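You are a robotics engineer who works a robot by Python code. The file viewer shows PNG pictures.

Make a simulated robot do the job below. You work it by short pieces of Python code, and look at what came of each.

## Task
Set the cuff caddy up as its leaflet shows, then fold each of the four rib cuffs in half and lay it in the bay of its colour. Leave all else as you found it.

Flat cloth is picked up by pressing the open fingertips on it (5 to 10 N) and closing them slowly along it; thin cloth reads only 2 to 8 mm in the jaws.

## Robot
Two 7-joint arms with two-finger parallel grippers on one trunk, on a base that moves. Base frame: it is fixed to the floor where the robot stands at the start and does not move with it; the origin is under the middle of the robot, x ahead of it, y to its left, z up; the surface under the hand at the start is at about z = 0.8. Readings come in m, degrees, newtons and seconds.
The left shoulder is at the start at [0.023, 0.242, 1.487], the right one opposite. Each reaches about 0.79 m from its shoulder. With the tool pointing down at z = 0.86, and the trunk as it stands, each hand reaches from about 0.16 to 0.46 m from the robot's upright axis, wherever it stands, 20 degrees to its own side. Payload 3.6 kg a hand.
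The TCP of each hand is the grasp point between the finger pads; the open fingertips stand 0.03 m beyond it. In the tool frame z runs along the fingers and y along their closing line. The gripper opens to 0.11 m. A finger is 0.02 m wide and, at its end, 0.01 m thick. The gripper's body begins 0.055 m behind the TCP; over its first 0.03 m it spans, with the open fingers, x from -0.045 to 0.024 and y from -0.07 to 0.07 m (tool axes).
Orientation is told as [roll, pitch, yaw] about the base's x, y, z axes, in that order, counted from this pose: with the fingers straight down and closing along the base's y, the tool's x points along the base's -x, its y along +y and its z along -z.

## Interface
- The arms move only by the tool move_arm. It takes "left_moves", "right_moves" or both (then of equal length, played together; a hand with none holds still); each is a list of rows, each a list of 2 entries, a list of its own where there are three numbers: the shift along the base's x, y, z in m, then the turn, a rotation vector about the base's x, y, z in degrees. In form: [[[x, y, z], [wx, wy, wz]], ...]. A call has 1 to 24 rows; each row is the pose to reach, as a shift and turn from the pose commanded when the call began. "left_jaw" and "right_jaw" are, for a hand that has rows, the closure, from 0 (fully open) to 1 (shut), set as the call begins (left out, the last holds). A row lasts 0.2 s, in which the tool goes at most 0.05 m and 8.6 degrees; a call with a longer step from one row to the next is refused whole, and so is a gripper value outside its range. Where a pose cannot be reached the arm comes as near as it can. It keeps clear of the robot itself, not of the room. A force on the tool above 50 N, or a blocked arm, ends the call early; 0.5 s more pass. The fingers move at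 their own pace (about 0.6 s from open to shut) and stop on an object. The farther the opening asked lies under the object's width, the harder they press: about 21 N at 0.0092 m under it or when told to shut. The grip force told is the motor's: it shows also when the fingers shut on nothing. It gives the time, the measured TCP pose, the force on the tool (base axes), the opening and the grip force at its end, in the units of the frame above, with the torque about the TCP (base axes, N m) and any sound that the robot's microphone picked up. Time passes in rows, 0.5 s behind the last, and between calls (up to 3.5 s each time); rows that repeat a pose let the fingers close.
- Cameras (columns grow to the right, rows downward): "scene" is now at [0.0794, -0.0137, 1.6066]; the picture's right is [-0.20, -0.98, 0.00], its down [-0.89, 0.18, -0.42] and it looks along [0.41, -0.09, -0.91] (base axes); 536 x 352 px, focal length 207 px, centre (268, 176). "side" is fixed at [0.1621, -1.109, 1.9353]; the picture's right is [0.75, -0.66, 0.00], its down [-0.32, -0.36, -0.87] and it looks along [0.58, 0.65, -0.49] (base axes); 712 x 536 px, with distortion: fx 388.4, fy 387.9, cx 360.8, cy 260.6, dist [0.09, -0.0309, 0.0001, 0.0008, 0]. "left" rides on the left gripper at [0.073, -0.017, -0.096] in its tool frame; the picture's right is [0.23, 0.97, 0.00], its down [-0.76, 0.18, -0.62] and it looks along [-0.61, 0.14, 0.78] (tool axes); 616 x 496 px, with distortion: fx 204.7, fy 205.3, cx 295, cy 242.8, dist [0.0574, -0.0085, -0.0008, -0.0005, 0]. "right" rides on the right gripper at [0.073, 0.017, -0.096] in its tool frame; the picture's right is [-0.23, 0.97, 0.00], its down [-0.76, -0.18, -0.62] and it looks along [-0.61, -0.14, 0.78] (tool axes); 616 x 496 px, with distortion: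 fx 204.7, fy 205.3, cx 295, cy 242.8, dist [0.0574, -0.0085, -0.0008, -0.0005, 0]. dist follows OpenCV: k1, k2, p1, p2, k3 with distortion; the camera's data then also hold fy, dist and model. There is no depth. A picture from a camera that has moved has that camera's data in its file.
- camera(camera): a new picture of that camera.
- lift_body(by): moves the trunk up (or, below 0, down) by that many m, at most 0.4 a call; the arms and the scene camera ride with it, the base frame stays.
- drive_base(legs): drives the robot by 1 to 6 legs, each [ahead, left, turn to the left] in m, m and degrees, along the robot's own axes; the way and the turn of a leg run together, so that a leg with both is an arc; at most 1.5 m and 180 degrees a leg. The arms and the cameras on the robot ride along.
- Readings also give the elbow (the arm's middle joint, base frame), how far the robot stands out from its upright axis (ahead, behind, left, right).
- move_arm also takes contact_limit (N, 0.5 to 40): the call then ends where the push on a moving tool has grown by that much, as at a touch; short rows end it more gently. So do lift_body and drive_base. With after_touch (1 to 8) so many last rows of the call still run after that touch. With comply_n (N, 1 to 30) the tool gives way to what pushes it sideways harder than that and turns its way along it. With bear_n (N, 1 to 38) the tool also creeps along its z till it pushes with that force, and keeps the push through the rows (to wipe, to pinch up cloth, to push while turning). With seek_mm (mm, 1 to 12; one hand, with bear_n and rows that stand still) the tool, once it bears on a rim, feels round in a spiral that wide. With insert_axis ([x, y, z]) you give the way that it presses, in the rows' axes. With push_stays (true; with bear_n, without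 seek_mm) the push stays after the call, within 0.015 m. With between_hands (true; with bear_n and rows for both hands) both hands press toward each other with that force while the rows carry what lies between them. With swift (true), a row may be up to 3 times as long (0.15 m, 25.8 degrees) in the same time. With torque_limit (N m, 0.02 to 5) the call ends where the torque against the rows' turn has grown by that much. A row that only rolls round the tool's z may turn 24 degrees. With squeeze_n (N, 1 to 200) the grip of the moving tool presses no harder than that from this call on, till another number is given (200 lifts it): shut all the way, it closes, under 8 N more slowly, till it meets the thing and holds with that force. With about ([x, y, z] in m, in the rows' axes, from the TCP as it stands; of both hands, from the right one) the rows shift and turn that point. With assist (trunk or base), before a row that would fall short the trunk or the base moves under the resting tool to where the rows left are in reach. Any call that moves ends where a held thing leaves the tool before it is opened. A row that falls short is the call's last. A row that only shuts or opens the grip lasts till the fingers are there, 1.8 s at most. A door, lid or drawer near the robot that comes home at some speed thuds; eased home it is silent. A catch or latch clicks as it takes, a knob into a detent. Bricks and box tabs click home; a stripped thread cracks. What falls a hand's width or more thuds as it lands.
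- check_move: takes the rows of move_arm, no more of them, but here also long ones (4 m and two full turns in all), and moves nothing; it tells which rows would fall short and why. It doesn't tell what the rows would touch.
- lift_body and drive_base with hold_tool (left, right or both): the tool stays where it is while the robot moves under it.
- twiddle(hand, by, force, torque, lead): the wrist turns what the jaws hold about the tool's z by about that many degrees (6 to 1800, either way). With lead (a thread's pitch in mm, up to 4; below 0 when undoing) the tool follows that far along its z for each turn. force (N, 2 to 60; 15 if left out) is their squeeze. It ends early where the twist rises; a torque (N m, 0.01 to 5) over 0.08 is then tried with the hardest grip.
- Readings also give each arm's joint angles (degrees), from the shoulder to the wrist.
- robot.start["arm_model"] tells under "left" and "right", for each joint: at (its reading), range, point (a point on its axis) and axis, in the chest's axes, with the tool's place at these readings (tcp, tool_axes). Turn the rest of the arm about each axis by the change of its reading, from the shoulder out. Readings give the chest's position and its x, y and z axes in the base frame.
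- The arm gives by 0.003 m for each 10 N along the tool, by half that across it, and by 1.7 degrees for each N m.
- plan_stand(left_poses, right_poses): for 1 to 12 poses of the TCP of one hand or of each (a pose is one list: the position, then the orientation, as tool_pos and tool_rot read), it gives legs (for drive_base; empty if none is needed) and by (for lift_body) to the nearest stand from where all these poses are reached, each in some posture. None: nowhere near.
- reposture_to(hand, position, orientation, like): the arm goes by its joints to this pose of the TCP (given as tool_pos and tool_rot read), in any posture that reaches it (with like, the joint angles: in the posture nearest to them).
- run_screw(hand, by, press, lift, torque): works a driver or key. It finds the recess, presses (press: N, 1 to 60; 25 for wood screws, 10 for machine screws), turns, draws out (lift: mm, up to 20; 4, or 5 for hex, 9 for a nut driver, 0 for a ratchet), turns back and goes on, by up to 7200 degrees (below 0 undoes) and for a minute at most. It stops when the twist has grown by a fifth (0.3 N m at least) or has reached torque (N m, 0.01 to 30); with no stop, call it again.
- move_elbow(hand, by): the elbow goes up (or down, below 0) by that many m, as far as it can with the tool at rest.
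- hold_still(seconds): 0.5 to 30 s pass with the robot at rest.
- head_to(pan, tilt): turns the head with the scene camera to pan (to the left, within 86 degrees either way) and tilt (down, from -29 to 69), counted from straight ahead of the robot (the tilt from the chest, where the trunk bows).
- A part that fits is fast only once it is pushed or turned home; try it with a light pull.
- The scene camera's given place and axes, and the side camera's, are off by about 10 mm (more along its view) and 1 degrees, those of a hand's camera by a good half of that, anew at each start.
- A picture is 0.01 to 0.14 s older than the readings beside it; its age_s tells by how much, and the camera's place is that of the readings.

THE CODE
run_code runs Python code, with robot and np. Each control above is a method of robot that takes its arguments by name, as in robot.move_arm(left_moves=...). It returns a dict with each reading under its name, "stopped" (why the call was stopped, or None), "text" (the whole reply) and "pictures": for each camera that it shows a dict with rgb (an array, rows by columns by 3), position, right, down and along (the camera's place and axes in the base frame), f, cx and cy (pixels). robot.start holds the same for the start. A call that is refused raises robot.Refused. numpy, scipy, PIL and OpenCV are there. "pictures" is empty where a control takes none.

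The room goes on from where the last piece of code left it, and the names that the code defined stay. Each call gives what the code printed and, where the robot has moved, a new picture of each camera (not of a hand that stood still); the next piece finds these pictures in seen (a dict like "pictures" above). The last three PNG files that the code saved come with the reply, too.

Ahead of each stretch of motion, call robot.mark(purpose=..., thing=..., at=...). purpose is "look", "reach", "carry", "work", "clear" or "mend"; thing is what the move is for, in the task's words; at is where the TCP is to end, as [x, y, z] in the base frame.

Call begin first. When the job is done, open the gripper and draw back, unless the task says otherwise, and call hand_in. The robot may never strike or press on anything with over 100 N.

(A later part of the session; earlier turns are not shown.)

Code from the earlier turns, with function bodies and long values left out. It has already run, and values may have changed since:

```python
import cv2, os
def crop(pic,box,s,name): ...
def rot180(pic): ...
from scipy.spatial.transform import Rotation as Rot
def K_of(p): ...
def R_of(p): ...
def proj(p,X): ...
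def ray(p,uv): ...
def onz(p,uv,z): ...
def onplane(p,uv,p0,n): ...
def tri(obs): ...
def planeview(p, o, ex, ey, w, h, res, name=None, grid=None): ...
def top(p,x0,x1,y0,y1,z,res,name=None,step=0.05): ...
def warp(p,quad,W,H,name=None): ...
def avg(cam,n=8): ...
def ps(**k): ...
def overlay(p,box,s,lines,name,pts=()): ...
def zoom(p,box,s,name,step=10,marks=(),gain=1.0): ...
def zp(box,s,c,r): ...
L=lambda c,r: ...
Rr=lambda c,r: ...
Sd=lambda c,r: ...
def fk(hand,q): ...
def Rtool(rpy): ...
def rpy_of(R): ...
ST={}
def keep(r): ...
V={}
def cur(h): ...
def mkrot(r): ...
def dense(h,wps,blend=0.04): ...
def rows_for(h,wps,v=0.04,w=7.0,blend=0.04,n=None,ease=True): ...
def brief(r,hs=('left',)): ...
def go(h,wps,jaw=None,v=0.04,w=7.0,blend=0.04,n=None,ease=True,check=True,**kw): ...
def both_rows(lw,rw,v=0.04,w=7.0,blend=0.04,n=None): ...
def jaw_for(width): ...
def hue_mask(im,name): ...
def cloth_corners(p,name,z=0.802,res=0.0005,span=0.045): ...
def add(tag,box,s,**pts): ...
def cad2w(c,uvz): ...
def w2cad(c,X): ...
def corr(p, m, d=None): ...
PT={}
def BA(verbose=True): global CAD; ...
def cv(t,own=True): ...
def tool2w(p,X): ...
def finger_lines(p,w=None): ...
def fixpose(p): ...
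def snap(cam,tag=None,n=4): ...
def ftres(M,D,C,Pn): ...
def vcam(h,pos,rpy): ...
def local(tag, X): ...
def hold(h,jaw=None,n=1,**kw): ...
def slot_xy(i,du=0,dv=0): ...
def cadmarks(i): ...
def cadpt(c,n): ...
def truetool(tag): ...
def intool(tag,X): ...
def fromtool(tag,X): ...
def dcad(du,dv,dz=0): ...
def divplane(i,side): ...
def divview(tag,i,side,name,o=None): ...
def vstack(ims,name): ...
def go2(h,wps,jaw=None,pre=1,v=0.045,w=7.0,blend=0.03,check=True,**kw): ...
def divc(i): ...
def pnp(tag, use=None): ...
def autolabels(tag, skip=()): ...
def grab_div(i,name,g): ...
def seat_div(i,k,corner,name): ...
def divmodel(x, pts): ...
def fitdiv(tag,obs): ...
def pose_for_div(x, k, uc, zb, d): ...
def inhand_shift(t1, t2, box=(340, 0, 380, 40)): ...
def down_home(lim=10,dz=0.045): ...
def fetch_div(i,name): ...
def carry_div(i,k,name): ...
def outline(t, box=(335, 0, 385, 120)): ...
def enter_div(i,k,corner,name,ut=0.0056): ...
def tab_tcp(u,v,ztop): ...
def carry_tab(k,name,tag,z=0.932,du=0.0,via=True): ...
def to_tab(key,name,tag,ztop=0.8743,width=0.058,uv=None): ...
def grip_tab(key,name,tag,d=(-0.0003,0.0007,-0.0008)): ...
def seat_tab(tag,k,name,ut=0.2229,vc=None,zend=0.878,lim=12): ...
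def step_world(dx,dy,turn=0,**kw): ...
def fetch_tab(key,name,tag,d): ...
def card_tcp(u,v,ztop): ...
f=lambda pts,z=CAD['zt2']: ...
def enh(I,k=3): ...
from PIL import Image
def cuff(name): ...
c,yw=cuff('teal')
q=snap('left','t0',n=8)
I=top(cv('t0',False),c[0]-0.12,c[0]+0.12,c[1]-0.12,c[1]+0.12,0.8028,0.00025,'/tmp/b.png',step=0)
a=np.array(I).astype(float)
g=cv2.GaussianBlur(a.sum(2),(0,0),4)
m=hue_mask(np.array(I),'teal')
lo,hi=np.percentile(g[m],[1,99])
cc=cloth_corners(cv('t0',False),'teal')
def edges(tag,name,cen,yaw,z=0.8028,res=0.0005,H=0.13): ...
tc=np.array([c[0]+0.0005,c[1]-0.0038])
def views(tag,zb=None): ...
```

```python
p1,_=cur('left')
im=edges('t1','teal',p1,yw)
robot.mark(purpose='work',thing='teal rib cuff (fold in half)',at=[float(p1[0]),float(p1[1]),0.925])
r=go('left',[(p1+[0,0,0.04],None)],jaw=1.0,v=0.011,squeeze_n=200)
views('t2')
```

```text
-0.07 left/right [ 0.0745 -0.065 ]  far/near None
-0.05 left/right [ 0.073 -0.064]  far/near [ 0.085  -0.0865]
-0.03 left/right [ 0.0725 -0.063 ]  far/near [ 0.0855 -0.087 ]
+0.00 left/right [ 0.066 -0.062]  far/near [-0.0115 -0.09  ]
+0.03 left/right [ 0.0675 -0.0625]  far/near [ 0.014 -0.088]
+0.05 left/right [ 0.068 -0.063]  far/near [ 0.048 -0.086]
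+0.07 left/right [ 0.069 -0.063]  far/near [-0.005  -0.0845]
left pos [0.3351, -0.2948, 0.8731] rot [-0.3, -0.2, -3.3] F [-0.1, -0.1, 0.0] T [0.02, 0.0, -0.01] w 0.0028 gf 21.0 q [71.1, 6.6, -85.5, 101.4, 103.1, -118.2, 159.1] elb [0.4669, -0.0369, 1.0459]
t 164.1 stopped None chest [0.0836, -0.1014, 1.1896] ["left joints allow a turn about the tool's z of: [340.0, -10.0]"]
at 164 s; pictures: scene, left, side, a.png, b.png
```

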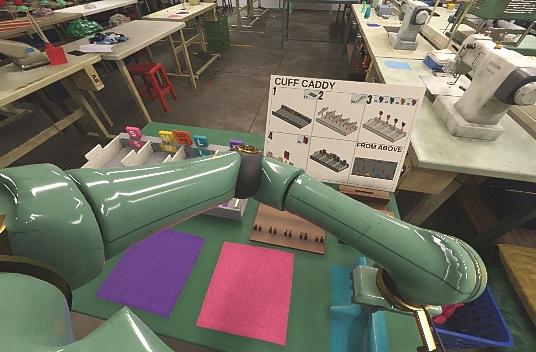

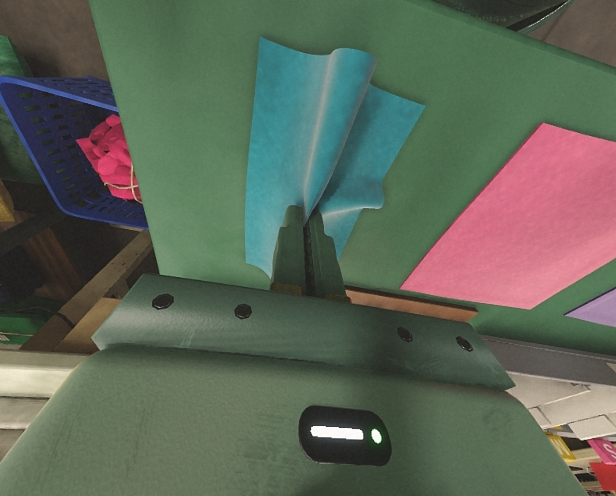

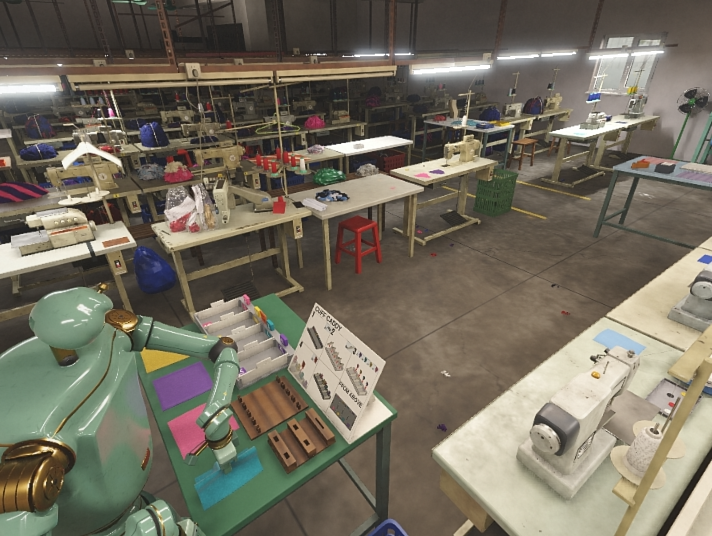

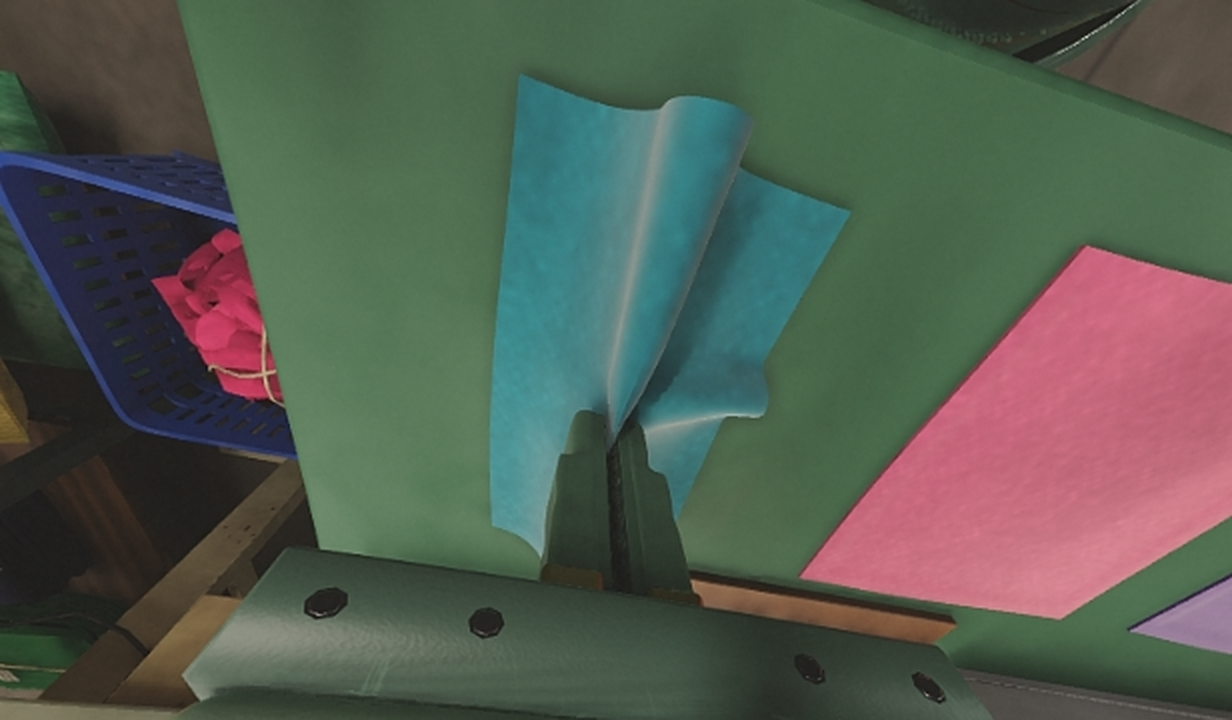

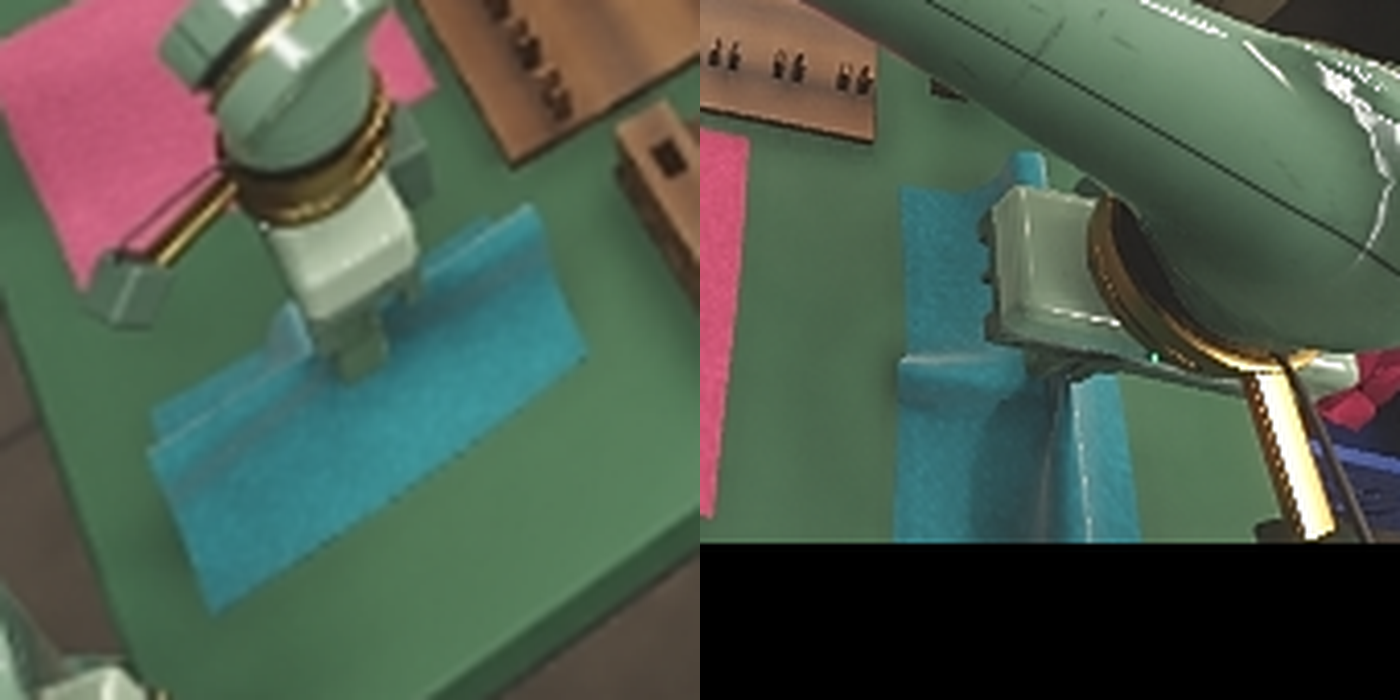

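```python
p1,_=cur('left')
robot.mark(purpose='work',thing='teal rib cuff (fold in half)',at=[float(p1[0]),float(p1[1]),0.94])
r=go('left',[([p1[0]+0.005,p1[1]+0.005,0.94],None)],v=0.016)
views('t3')
```

```text
left pos [0.3401, -0.2893, 0.9403] rot [-0.3, -0.2, -3.4] F [-0.4, 0.1, 0.0] T [-0.01, -0.04, 0.0] w 0.0028 gf 21.1 q [81.2, 7.7, -83.8, 106.3, 116.0, -121.5, 165.1] elb [0.4879, -0.0419, 1.0969]
t 165.7 stopped None chest [0.0837, -0.1016, 1.189] ["left joints allow a turn about the tool's z of: [360.0, -10.0]"]
at 167 s; pictures: scene, left, side, a.png, b.png
```

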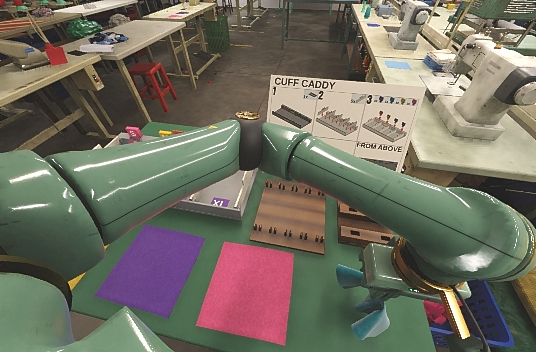

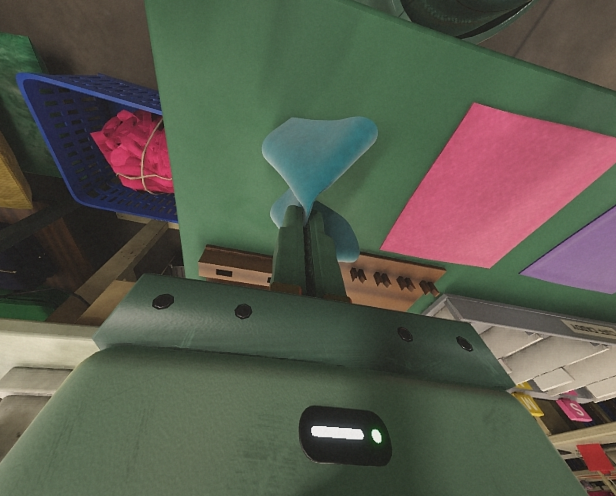

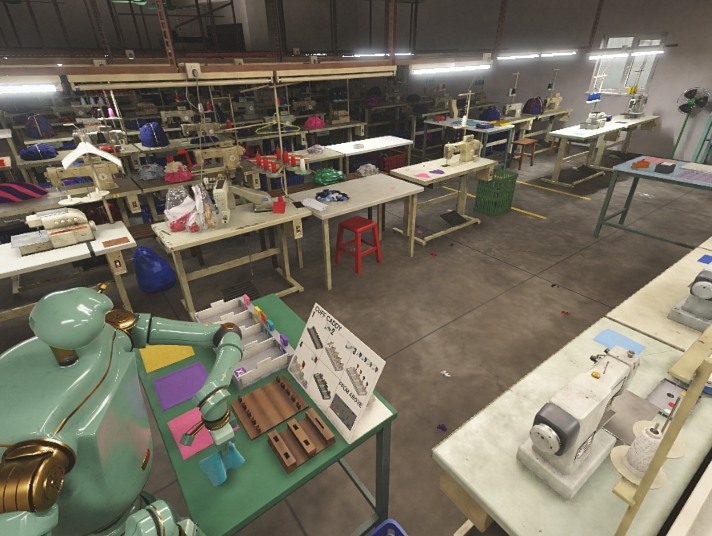

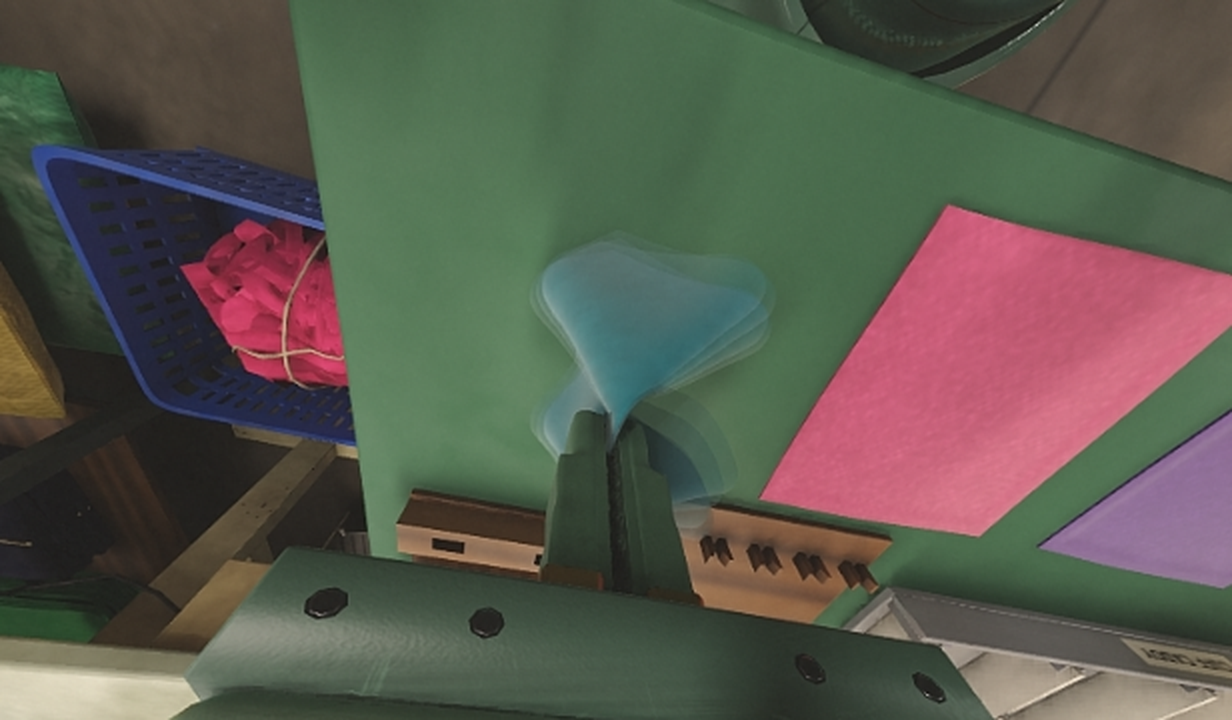

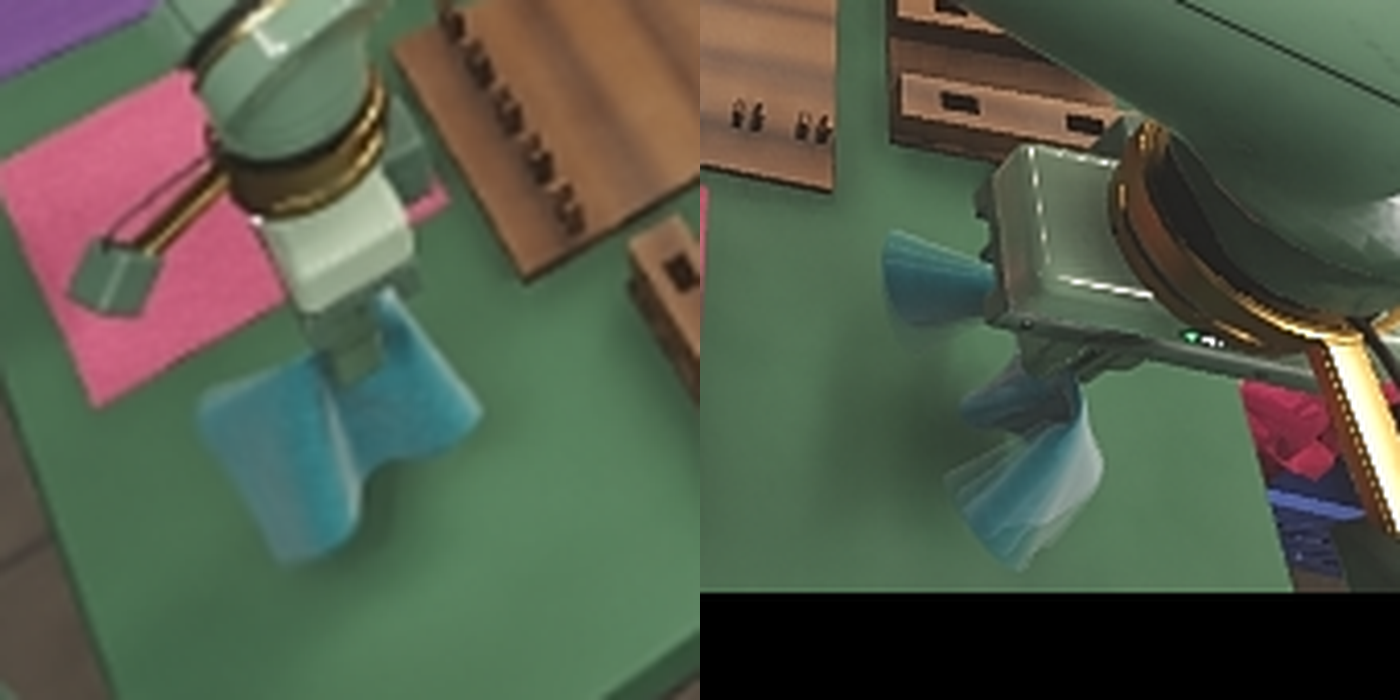

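```python
import time,os
print(os.cpu_count())
views('t4')
q=snap('right','t4r')
Image.fromarray(q['rgb'].astype(np.uint8)).resize((1232,992),Image.LANCZOS).save('/tmp/c.png')
t=time.time(); A=np.random.rand(1200,1200); B=A@A; print(time.time()-t)
x=np.random.rand(1000,3); t=time.time()
for i in range(1000): y=np.cross(x,x[::-1]); n=np.sqrt((y*y).sum(1))
print(time.time()-t)
```

```text
2
0.04323697090148926
0.034850358963012695
at 173 s; pictures: a.png, b.png, c.png
```

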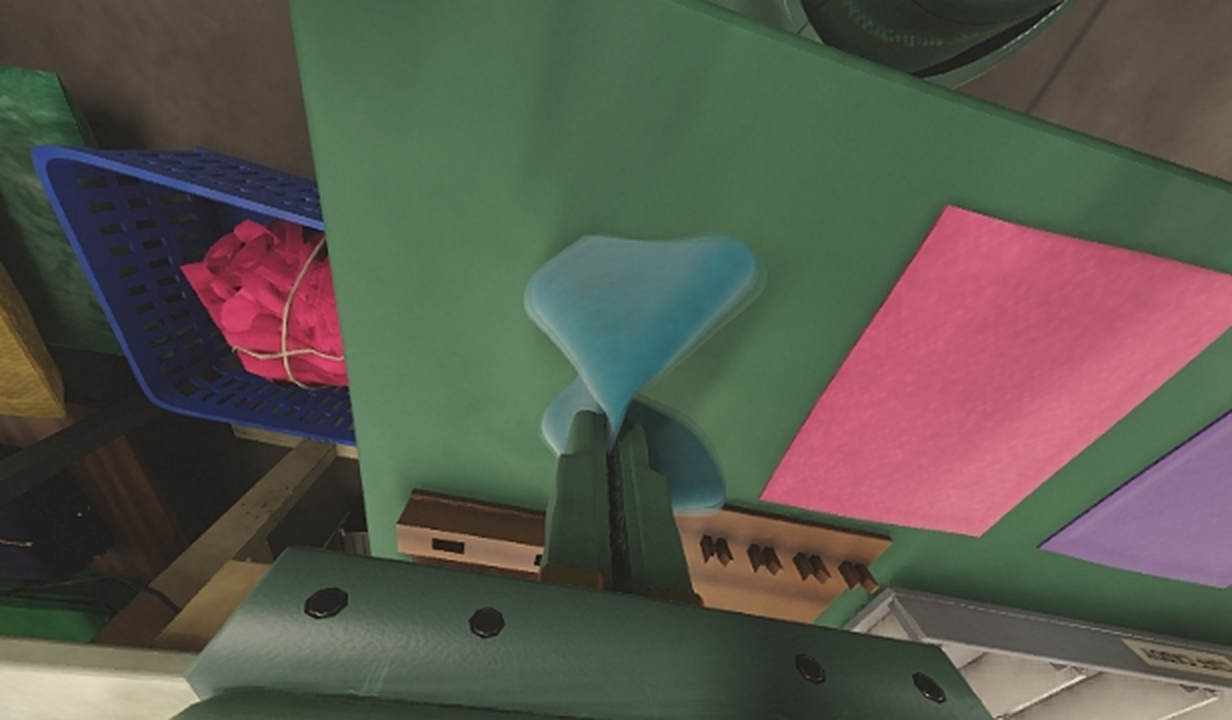

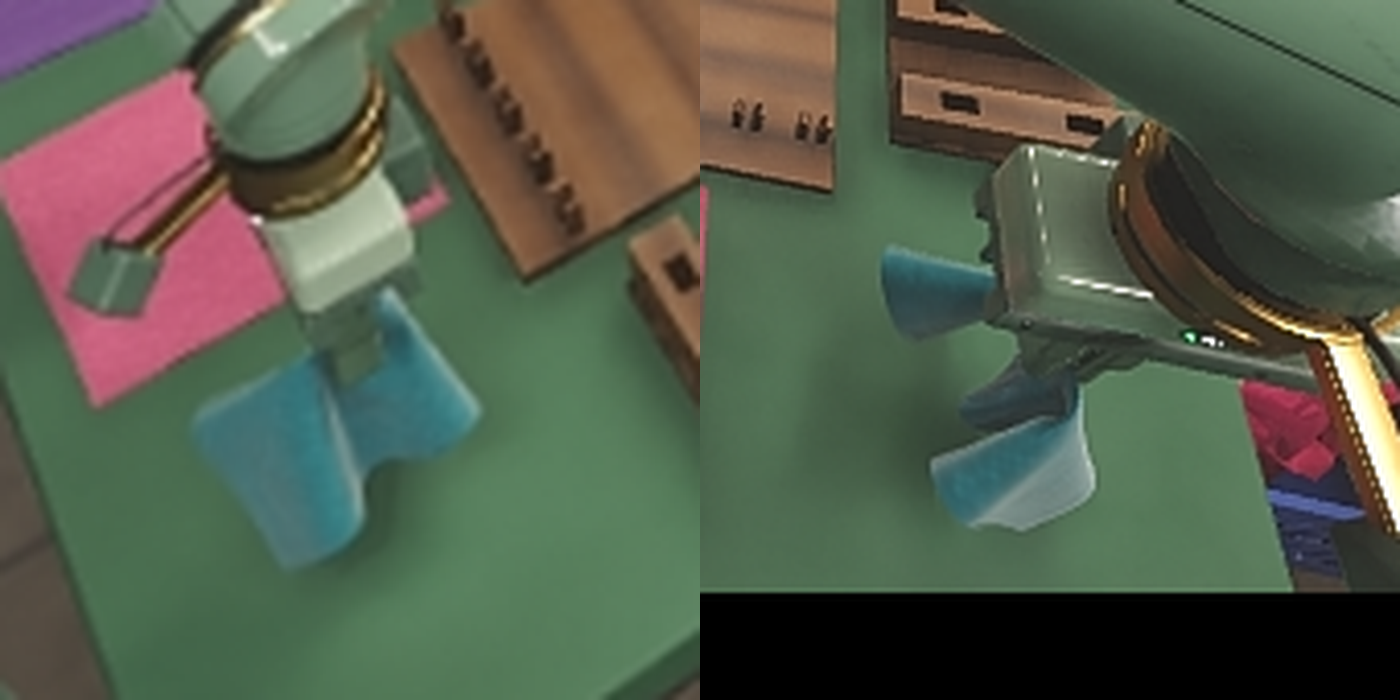

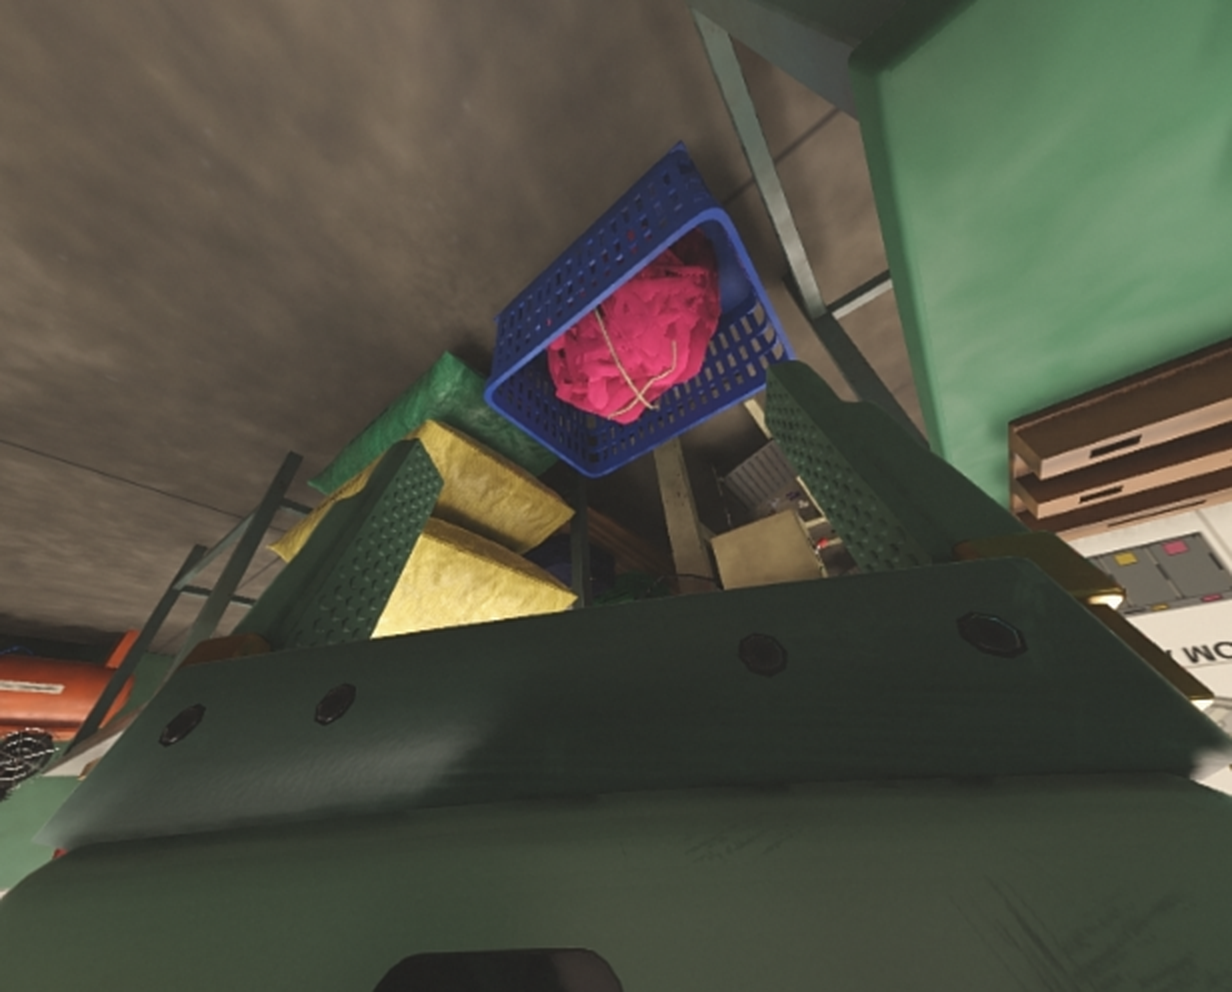

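```python
import scipy.sparse as sps, copy
from scipy.spatial import cKDTree
class Cloth:
    def __init__(s,N=25,L=0.18,lb=0.017,cs=11.,shear=0.25,mu=0.6,mus=0.5,th=0.003,drag=1.5,dt=2.5e-4,seed=0):
        s.N=N; s.h=h=L/(N-1); s.L=L; s.dt=dt; s.mu=mu; s.mus=mus; s.th=th; s.drag=drag
        g=np.linspace(-L/2,L/2,N); U,W=np.meshgrid(g,g,indexing='ij'); s.uv=np.c_[U.ravel(),W.ravel()]
        n=s.n=N*N; I=np.arange(n).reshape(N,N); s.I=I
        s.X=np.c_[s.uv,np.full(n,th/2)]; s.V=np.zeros((n,3))
        w=np.ones(N); w[[0,-1]]=0.6; s.m=np.outer(w,w).ravel()   # unit = rho*h^2
        def D(*terms):
            k=terms[0][1].size; r=np.arange(k)
            return sum(sps.csr_matrix((np.full(k,c),(r,ix.ravel())),shape=(k,n)) for c,ix in terms)
        E=sps.vstack([D((1,I[1:]),(-1,I[:-1])),D((1,I[:,1:]),(-1,I[:,:-1]))]); s.ne=E.shape[0]
        A=D((.5,I[1:,1:]),(.5,I[1:,:-1]),(-.5,I[:-1,1:]),(-.5,I[:-1,:-1])); B=D((.5,I[1:,1:]),(-.5,I[1:,:-1]),(.5,I[:-1,1:]),(-.5,I[:-1,:-1])); s.nq=A.shape[0]
        s.G=sps.vstack([E,A,B]).tocsr(); s.GT=s.G.T.tocsr()
        Duu=D((1,I[2:]),(-2,I[1:-1]),(1,I[:-2])); Dvv=D((1,I[:,2:]),(-2,I[:,1:-1]),(1,I[:,:-2])); Duv=D((1,I[1:,1:]),(-1,I[1:,:-1]),(-1,I[:-1,1:]),(1,I[:-1,:-1]))
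        s.Q=((Duu.T@Duu+Dvv.T@Dvv+2*Duv.T@Duv)*(9.81*lb**3/h**4)).tocsr()
        s.ks=cs**2/h**2; s.kq=shear*s.ks
        a,b,c_,d=I[:-1,:-1].ravel(),I[1:,:-1].ravel(),I[1:,1:].ravel(),I[:-1,1:].ravel()
        s.T=np.r_[np.c_[a,b,c_],np.c_[a,c_,d]]; s.tuv=s.uv[s.T].mean(1)
        s.fr=np.zeros((n*2,3)); s.t=0; s.pins={}; s.boxes=[]; s.hands={}; s.floor=0.; s.rng=np.random.default_rng(seed)
        s.prevl=np.full(s.ne,h)
    def place(s,cen,yaw=0):
        s.X=s.X@Rot.from_euler('z',yaw,degrees=True).as_matrix().T+[cen[0],cen[1],0]; return s
    def normals(s):
        Y=s.X.reshape(s.N,s.N,3); nn=np.cross(np.gradient(Y,axis=0),np.gradient(Y,axis=1)).reshape(-1,3)
        return nn/(np.linalg.norm(nn,axis=1,keepdims=True)+1e-12)
    def contacts(s):
        s.nrm=s.normals(); X=s.X; cen=X[s.T].mean(1)
        M=cKDTree(X).sparse_distance_matrix(cKDTree(cen),0.62*s.h+s.th+0.0012,output_type='ndarray')
        i,f=M['i'],M['j']; k=np.abs(s.uv[i]-s.tuv[f]).max(1)>1.9*s.h; i,f=i[k],f[k]
        s.J=None
        if len(i)==0: s.fr[:]=0; return
        t=s.T[f]; a=X[t[:,0]]; e1=X[t[:,1]]-a; e2=X[t[:,2]]-a; p=X[i]-a
        dot=lambda x,y:np.einsum('ij,ij->i',x,y)
        a11,a12,a22,b1,b2=dot(e1,e1),dot(e1,e2),dot(e2,e2),dot(e1,p),dot(e2,p); det=a11*a22-a12**2+1e-20
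        u=(a22*b1-a12*b2)/det; v=(a11*b2-a12*b1)/det
        W=np.clip(np.c_[1-u-v,u,v],0,None); W/=W.sum(1,keepdims=True)
        d=p-W[:,1:2]*e1-W[:,2:3]*e2; dist=np.sqrt(dot(d,d))+1e-12
        k=dist<s.th+0.0015
        if not k.any(): s.fr[:]=0; return
        i,t,W,d,dist=i[k],t[k],W[k],d[k],dist[k]
        key=2*i+(dot(d,s.nrm[i])>0); o=np.lexsort((dist,key)); o=o[np.r_[True,np.diff(key[o])>0]]
        i,t,W,d,dist,key=i[o],t[o],W[o],d[o],dist[o],key[o]; m=len(i)
        s.J=sps.csr_matrix((np.c_[np.ones(m),-W].ravel(),np.c_[i,t].ravel(),np.arange(0,4*m+1,4)),shape=(m,s.n)); s.JT=s.J.T.tocsr()
        s.cn=d/dist[:,None]; s.key=key; s.cf=s.fr[key].copy(); s.fr[:]=0
    def collide(s,P,R,half,vel,mu,idx):
        # box (centre P, axes R, half sizes); velocity-level contact
        q=(s.X[idx]-P)@R; d=np.abs(q)-half; dp=np.maximum(d,0); dist=np.sqrt((dp*dp).sum(1)); ins=dist==0
        nl=dp*np.sign(q)/(dist[:,None]+1e-12)
        if ins.any():
            ax=np.argmax(d[ins],1); r=np.nonzero(ins)[0]; nl[r]=0; nl[r,ax]=np.sign(q[r,ax]); dist[r]=d[r,ax]
        nw=nl@R.T; gap=dist-s.th/2; vr=s.V[idx]-vel; vn=(vr*nw).sum(1)
        dv=np.maximum(np.where(gap>0,-gap/s.dt,np.minimum(-gap/s.dt*0.05,0.1))-vn,0)
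        vt=vr-vn[:,None]*nw; sp=np.sqrt((vt*vt).sum(1))+1e-12
        s.V[idx]+=dv[:,None]*nw-vt*np.minimum(1,mu*dv/sp)[:,None]
    def run(s,T,traj=None,K=16):
        """traj(t)-> {name:(tip centre, R(columns x,y=closing,z=up the fingers), opening)}"""
        dt=s.dt; ne,nq,h=s.ne,s.nq,s.h; im=(1/s.m)[:,None]; kc=0.05/dt**2; dot=lambda x,y:np.einsum('ij,ij->i',x,y)
        nb=max(1,int(round(T/dt/K)))
        for b in range(nb):
            s.contacts(); cols=[]; pi=[]; pv=[]
            new=traj((b+1)/nb*T) if traj else s.hands; free=np.ones(s.n,bool)
            for name,(ix,loc,side) in s.pins.items():
                P,R,o=new[name]; tgt=P+(loc+side[:,None]*np.array([0,o/2,0]))@R.T
                pi.append(ix); pv.append((tgt-s.X[ix])/(K*dt)); free[ix]=False
            for name,(P,R,o) in new.items():
                P0,Ra,o0=s.hands.get(name,(P,R,o))
                for sg in (-1,1):
                    c1=P+R@[0,sg*(o/2+0.005),0.04]; c0=P0+Ra@[0,sg*(o0/2+0.005),0.04]
                    cols.append((c0,R,np.array([0.01,0.005,0.04]),(c1-c0)/(K*dt),1.0))
            cols+=[(P,R,hf,np.zeros(3),s.mu*0.8) for P,R,hf in s.boxes]; act=[]
            for P,R,hf,vel,mu in cols:
                idx=np.nonzero((np.abs((s.X-P)@R)<hf+s.th/2+0.003).all(1)&free)[0]
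                if len(idx): act.append((P,R,hf,vel,mu,idx))
            if pi: pi=np.concatenate(pi); pv=np.concatenate(pv)
            for k in range(K):
                X,Vv=s.X,s.V; Y=X+Vv*(0.25*dt); g=s.G@Y; e=g[:ne]; l=np.sqrt(dot(e,e)); a=g[ne:ne+nq]; bb=g[ne+nq:]
                ga=(s.kq/h**2*dot(a,bb))[:,None]
                F=-(s.GT@np.concatenate([e*(s.ks*(1-h/l))[:,None],ga*bb,ga*a]))-s.Q@(X+Vv*6e-4)
                if s.J is not None:
                    rx=s.J@X; rv=s.J@Vv; vn=dot(rv,s.cn); pen=s.th-dot(rx,s.cn)
                    fn=np.maximum(kc*pen-0.08/dt*vn,0)*(pen>0)
                    vt=rv-vn[:,None]*s.cn; cf=s.cf-kc*0.5*dt*vt; cf-=dot(cf,s.cn)[:,None]*s.cn
                    cf*=np.minimum(1,s.mus*fn/(np.sqrt(dot(cf,cf))+1e-12))[:,None]; s.cf=cf
                    F+=s.JT@(fn[:,None]*s.cn+cf)
                vn=dot(Vv,s.nrm)
                Vv+=dt*(F*im-(vn*(s.drag+3*np.abs(vn)))[:,None]*s.nrm-0.5*Vv); Vv[:,2]-=9.81*dt
                for P,R,hf,vel,mu,idx in act: s.collide(P+vel*k*dt,R,hf,vel,mu,idx)
                dv=np.maximum((s.floor+s.th/2-X[:,2])/dt-Vv[:,2],0); Vv[:,2]+=dv
                Vv[:,:2]*=np.maximum(0,1-s.mu*dv/(np.hypot(Vv[:,0],Vv[:,1])+1e-12))[:,None]
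                if len(pi): Vv[pi]=pv
                X+=dt*Vv
            if s.J is not None: s.fr[s.key]=s.cf
            s.hands=dict(new)
        s.t+=T; return s
    def move(s,T,**paths):
        """paths: hand=[(tip pos,rpy or None,opening or None),...] smooth in time"""
        fs={}
        for name,wps in paths.items():
            P,R,o=s.hands[name]; r=Rot.from_matrix(R); Z=[np.r_[P,0,0,0,o]]
            for w in wps:
                rv=Z[-1][3:6] if len(w)<2 or w[1] is None else (Rot.from_euler('xyz',w[1],degrees=True)*r.inv()).as_rotvec()
                Z.append(np.r_[w[0],rv,Z[-1][6] if len(w)<3 or w[2] is None else w[2]])
            Z=np.array(Z); d=np.diff(Z,axis=0); cl=np.r_[0,np.cumsum(np.linalg.norm(d[:,:3],axis=1)+0.05*np.linalg.norm(d[:,3:6],axis=1)+np.abs(d[:,6])+1e-9)]
            tt=np.linspace(0,1,200); ss=np.clip((tt-0.04)/0.92,0,1); ZZ=np.array([np.interp(ss*cl[-1],cl,Z[:,k]) for k in range(7)]).T
            from scipy.ndimage import gaussian_filter1d
            ZZ=gaussian_filter1d(ZZ,min(8,200*0.08/T),axis=0,mode='nearest'); ZZ[0]=Z[0]; ZZ[-1]=Z[-1]; fs[name]=(ZZ,r)
        old=dict(s.hands)
        def traj(t):
            out=dict(old)
            for name,(ZZ,r) in fs.items():
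                u=min(t/T*199,198.9999); k=int(u); z=ZZ[k]+(u-k)*(ZZ[k+1]-ZZ[k]); out[name]=(z[:3],(Rot.from_rotvec(z[3:6])*r).as_matrix(),z[6])
            return out
        return s.run(T,traj)
    def pinch(s,T=0.8,gap=0.004,**hs):
        """hs: hand=(xy,yaw,opening[,lean])"""
        P_={}
        for name,a in hs.items():
            xy,yaw,o=a[:3]; R=Rot.from_euler('z',yaw,degrees=True).as_matrix()
            q=(s.X-[xy[0],xy[1],0])@R; und=(np.abs(q[:,0])<0.0101)&(np.abs(np.abs(q[:,1])-o/2-0.005)<0.0051)
            nl=2 if und.any() and (s.X[und,2]>s.floor+s.th*1.1).sum()>0.3*und.sum() else 1
            s.hands[name]=(np.array([xy[0],xy[1],s.floor+0.03]),R,o); P_[name]=np.array([xy[0],xy[1],s.floor+s.th*nl])
        s.move(0.3,**{n_:[(P,)] for n_,P in P_.items()})
        for name in hs:
            P,R,o=s.hands[name]; q=(s.X-P)@R; ix=np.nonzero((np.abs(q[:,0])<0.0101)&(np.abs(np.abs(q[:,1])-o/2-0.005)<0.0051)&(q[:,2]<0.001))[0]
            side=np.sign(q[ix,1]); s.pins[name]=(ix,q[ix]-side[:,None]*np.array([0,o/2,0]),side)
            mid=(np.abs(q[:,1])<o/2)&(np.abs(q[:,0])<0.03); s.X[mid,2]+=0.0015*np.cos(q[mid,1]/o*np.pi)**2
        s.move(T,**{n_:[(P,None,gap+(0.006 if P[2]>s.floor+1.5*s.th else 0)+0.002)] for n_,P in P_.items()})
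        for name in hs:
            P,R,o=s.hands[name]; q=(s.X-P)@R; ix=np.nonzero((np.abs(q[:,0])<0.0101)&(np.abs(q[:,1])<o/2)&(q[:,2]>0.0))[0]
            s.pins[name]=(ix,q[ix],np.zeros(len(ix)))
        return s
    def release(s,*names,o=0.03,T=0.25):
        for n_ in names: s.pins.pop(n_,None)
        return s.move(T,**{n_:[(s.hands[n_][0],None,o)] for n_ in names})
    def away(s,*names,T=0.5,d=(0,0,0.06)):
        s.move(T,**{n_:[(s.hands[n_][0]+d,)] for n_ in names})
        for n_ in names: s.hands.pop(n_)
        return s
    def copy(s): return copy.deepcopy(s)
def draw(s,view='top',size=330,span=0.3,cen=None,cam=None,bg=None,scale=1,label=None,z0=0.8028):
    X=s.X; cen=X.mean(0) if cen is None else np.array(cen,float)
    if cam is not None:
        f=lambda P:proj(cam,P+[0,0,z0])*scale; dep=lambda P:np.linalg.norm(P+[0,0,z0]-cam['position'],axis=1); look=cen+[0,0,z0]-cam['position']; look/=np.linalg.norm(look); img=bg.copy()
    else:
        look={'top':[0,0,-1.],'x':[1,0,-0.25],'y':[0,1,-0.25],'iso':[0.6,0.5,-0.6]}[view]; look=np.array(look)/np.linalg.norm(look)
        rt=np.array([0,-1.,0]) if view=='top' else np.cross(look,[0,0,1.]); rt/=np.linalg.norm(rt); dn=np.cross(look,rt)
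        f=lambda P:np.c_[(P-cen)@rt,(P-cen)@dn]/span*size+size/2; dep=lambda P:P@look; img=np.full((size,size,3),235,np.uint8)
    tri_=X[s.T]; nn=np.cross(tri_[:,1]-tri_[:,0],tri_[:,2]-tri_[:,0]); nn/=np.linalg.norm(nn,axis=1,keepdims=True)+1e-15
    fa=nn@look<0; Ld=np.array([0.3,0.4,0.87]); sh=0.45+0.55*np.abs(nn@Ld)
    col=np.where(fa[:,None],[40,170,190],[240,150,60])*sh[:,None]; col[(np.abs(s.tuv).max(1)>s.L/2-s.h)]*=0.7
    polys=list(f(X)[s.T]); ds=list(dep(tri_.mean(1))); cols=list(col)
    bx=[(P+R@[0,sg*(o/2+0.005),0.02],R,np.array([0.01,0.005,0.02])) for P,R,o in s.hands.values() for sg in (-1,1)] if cam is None else []
    for k in np.argsort(ds)[::-1]: cv2.fillConvexPoly(img,np.round(polys[k]*16).astype(np.int32),[int(v) for v in cols[k]],cv2.LINE_8,4)
    for P,R,hf in bx+(list(s.boxes) if cam is None else []):
        C=np.array([[a,b,c_] for a in(-1,1) for b in(-1,1) for c_ in(-1,1)]); u=f(P+(C*hf)@R.T)
        for a in range(8):
            for b in range(a):
                if (C[a]!=C[b]).sum()==1: cv2.line(img,tuple(int(v) for v in u[a]),tuple(int(v) for v in u[b]),(70,70,70),1)
    if label: cv2.putText(img,label,(3,14),cv2.FONT_HERSHEY_SIMPLEX,0.45,(0,0,0),1,cv2.LINE_AA)
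    return img
def sheet(ims,ncol,name):
    ims=list(ims)+[np.full_like(ims[0],255)]*((-len(ims))%ncol)
    Image.fromarray(np.vstack([np.hstack(ims[i:i+ncol]) for i in range(0,len(ims),ncol)])).save(name)
def realcmp(s,tag,box=(180,0,520,320),k=1.3):
    im=cv2.resize(V[tag]['rgb'].astype(np.uint8),None,fx=k,fy=k); b=[int(v*k) for v in box]
    return im[b[1]:b[3],b[0]:b[2]] if s is None else draw(s,cam=cv(tag,False),bg=(im*0.5).astype(np.uint8),scale=k)[b[1]:b[3],b[0]:b[2]]
t=time.time(); tcn=[0.3353,-0.2950]
ims=[realcmp(None,g) for g in ('t1','t2','t4')]; SS={}
for lb in (0.012,0.017):
    s=Cloth(lb=lb).place([tcn[0],tcn[1]+0.001],-3.3); s.pinch(T=1.0,L=(tcn,-3.3,0.06)); s.run(0.2); ims.append(realcmp(s,'t1'))
    P=s.hands['L'][0]; s.move(0.9,L=[(P+[0,0,0.0375],)]); s.run(0.3); ims.append(realcmp(s,'t2'))
    s.move(1.1,L=[(P+[0.005,0.0055,0.1047],)]); s.run(1.5); ims.append(realcmp(s,'t4')); SS[lb]=s
sheet(ims,3,'/tmp/a.png'); print(time.time()-t)
```

```text
13.215888977050781
at 173 s; pictures: a.png
```

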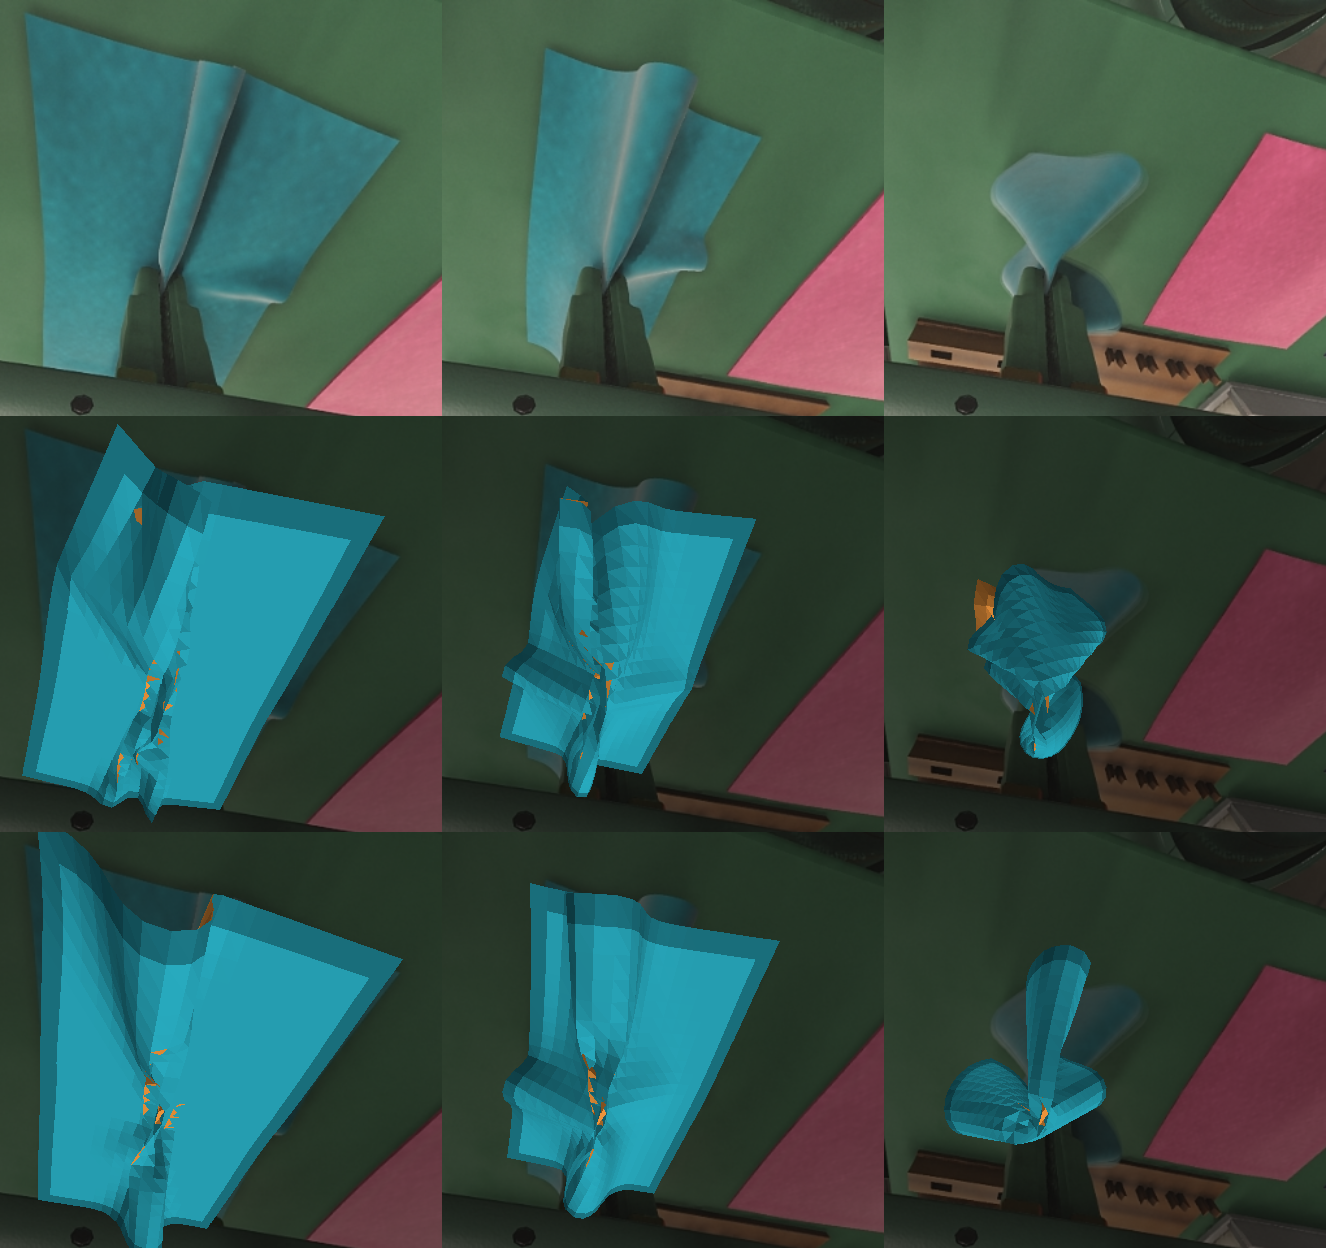

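```python
def _pinch(s,T=0.8,gap=0.002,layers='all',**hs):
    info={}
    for name,a in hs.items():
        xy,yaw,o=a[:3]; R=Rot.from_euler('z',yaw,degrees=True).as_matrix(); P=np.array([xy[0],xy[1],s.floor])
        q=(s.X-P)@R; reg=(np.abs(q[:,0])<0.0105)&(np.abs(q[:,1])<o/2+0.0105); ix=np.nonzero(reg)[0]; q=q[ix]
        two=(q[:,2]>s.th*1.1)
        if layers=='top': ix,q=ix[two],q[two]; two=two[two]
        lay=two*1.0*s.th*0.8 if two.any() and not two.all() else np.zeros(len(ix))
        lo=max(q[:,1].min(),-o/2); hi=min(q[:,1].max(),o/2)
        info[name]=(P,R,o,ix,q,lay,lo,hi); s.hands[name]=(P+[0,0,s.th+lay.max()],R,o)
    def shape(name,u):
        P,R,o,ix,q,lay,lo,hi=info[name]; g=o/2+(gap/2-o/2)*u; y=q[:,1]
        a=max(lo,-g) if lo>-o/2 else -g; b=min(hi,g) if hi<o/2 else g
        if hi>=o/2 and lo>-o/2: a=max(lo-(o/2-g),-g)
        if lo<=-o/2 and hi<o/2: b=min(hi+(o/2-g),g)
        l=(hi-lo)/2; half=(b-a)/2; H=np.sqrt(max(l*l-half*half,0)); f=np.clip((y-(lo+hi)/2)/l,-1,1)
        yy=(a+b)/2+f*half+(y-np.clip(y,lo,hi)); zz=(1-np.abs(f))*H; sl=H/l*(np.abs(f)<1)
        yy=yy+lay*sl*np.sign(f)*(np.abs(f)>0.15); zz=zz+lay*np.where(np.abs(f)>0.15,np.sqrt(np.maximum(1-sl**2,0)),1)
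        z0=s.th/2+(q[:,2]-lay-s.th/2)*max(0,1-4*u)
        return np.c_[q[:,0],yy,zz+z0],2*g+2*lay.max()+s.th
    nb=int(T/s.dt/16)
    for b in range(nb):
        u=(b+1)/nb; new=dict(s.hands)
        for name in hs:
            loc,o=shape(name,u); P,R,_=s.hands[name]; s.pins[name]=(info[name][3],loc-[0,0,P[2]-s.floor],np.zeros(len(loc))); new[name]=(P,R,o)
        s.run(16*s.dt,lambda t:new)
    for name in hs:
        ix,loc,sd=s.pins[name]; k=loc[:,2]>-0.0005
        s.pins[name]=(ix[k],loc[k],sd[k])
    return s
Cloth.pinch=_pinch
t=time.time()
ims=[realcmp(None,g) for g in ('t1','t2','t4')]; SS={}
for lb in (0.011,0.014,0.017):
    s=Cloth(lb=lb,th=0.002).place([tcn[0],tcn[1]+0.001],-3.3); s.pinch(T=1.2,L=(tcn,-3.3,0.054)); s.run(0.2); ims.append(realcmp(s,'t1')); print(np.abs(s.V).max())
    P=s.hands['L'][0]; s.move(0.9,L=[(P+[0,0,0.0375],)]); s.run(0.3); ims.append(realcmp(s,'t2'))
    s.move(1.1,L=[(P+[0.005,0.0055,0.1047],)]); s.run(1.5); ims.append(realcmp(s,'t4')); SS[lb]=s; print(np.abs(s.V).max())
sheet(ims,3,'/tmp/a.png'); print(time.time()-t)
```

```text
0.06959619634736779
0.012004784600756125
0.0741324979611901
0.02348359179088052
0.05788484915217598
0.10240946147587675
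19.402706623077393
at 173 s; pictures: a.png
```

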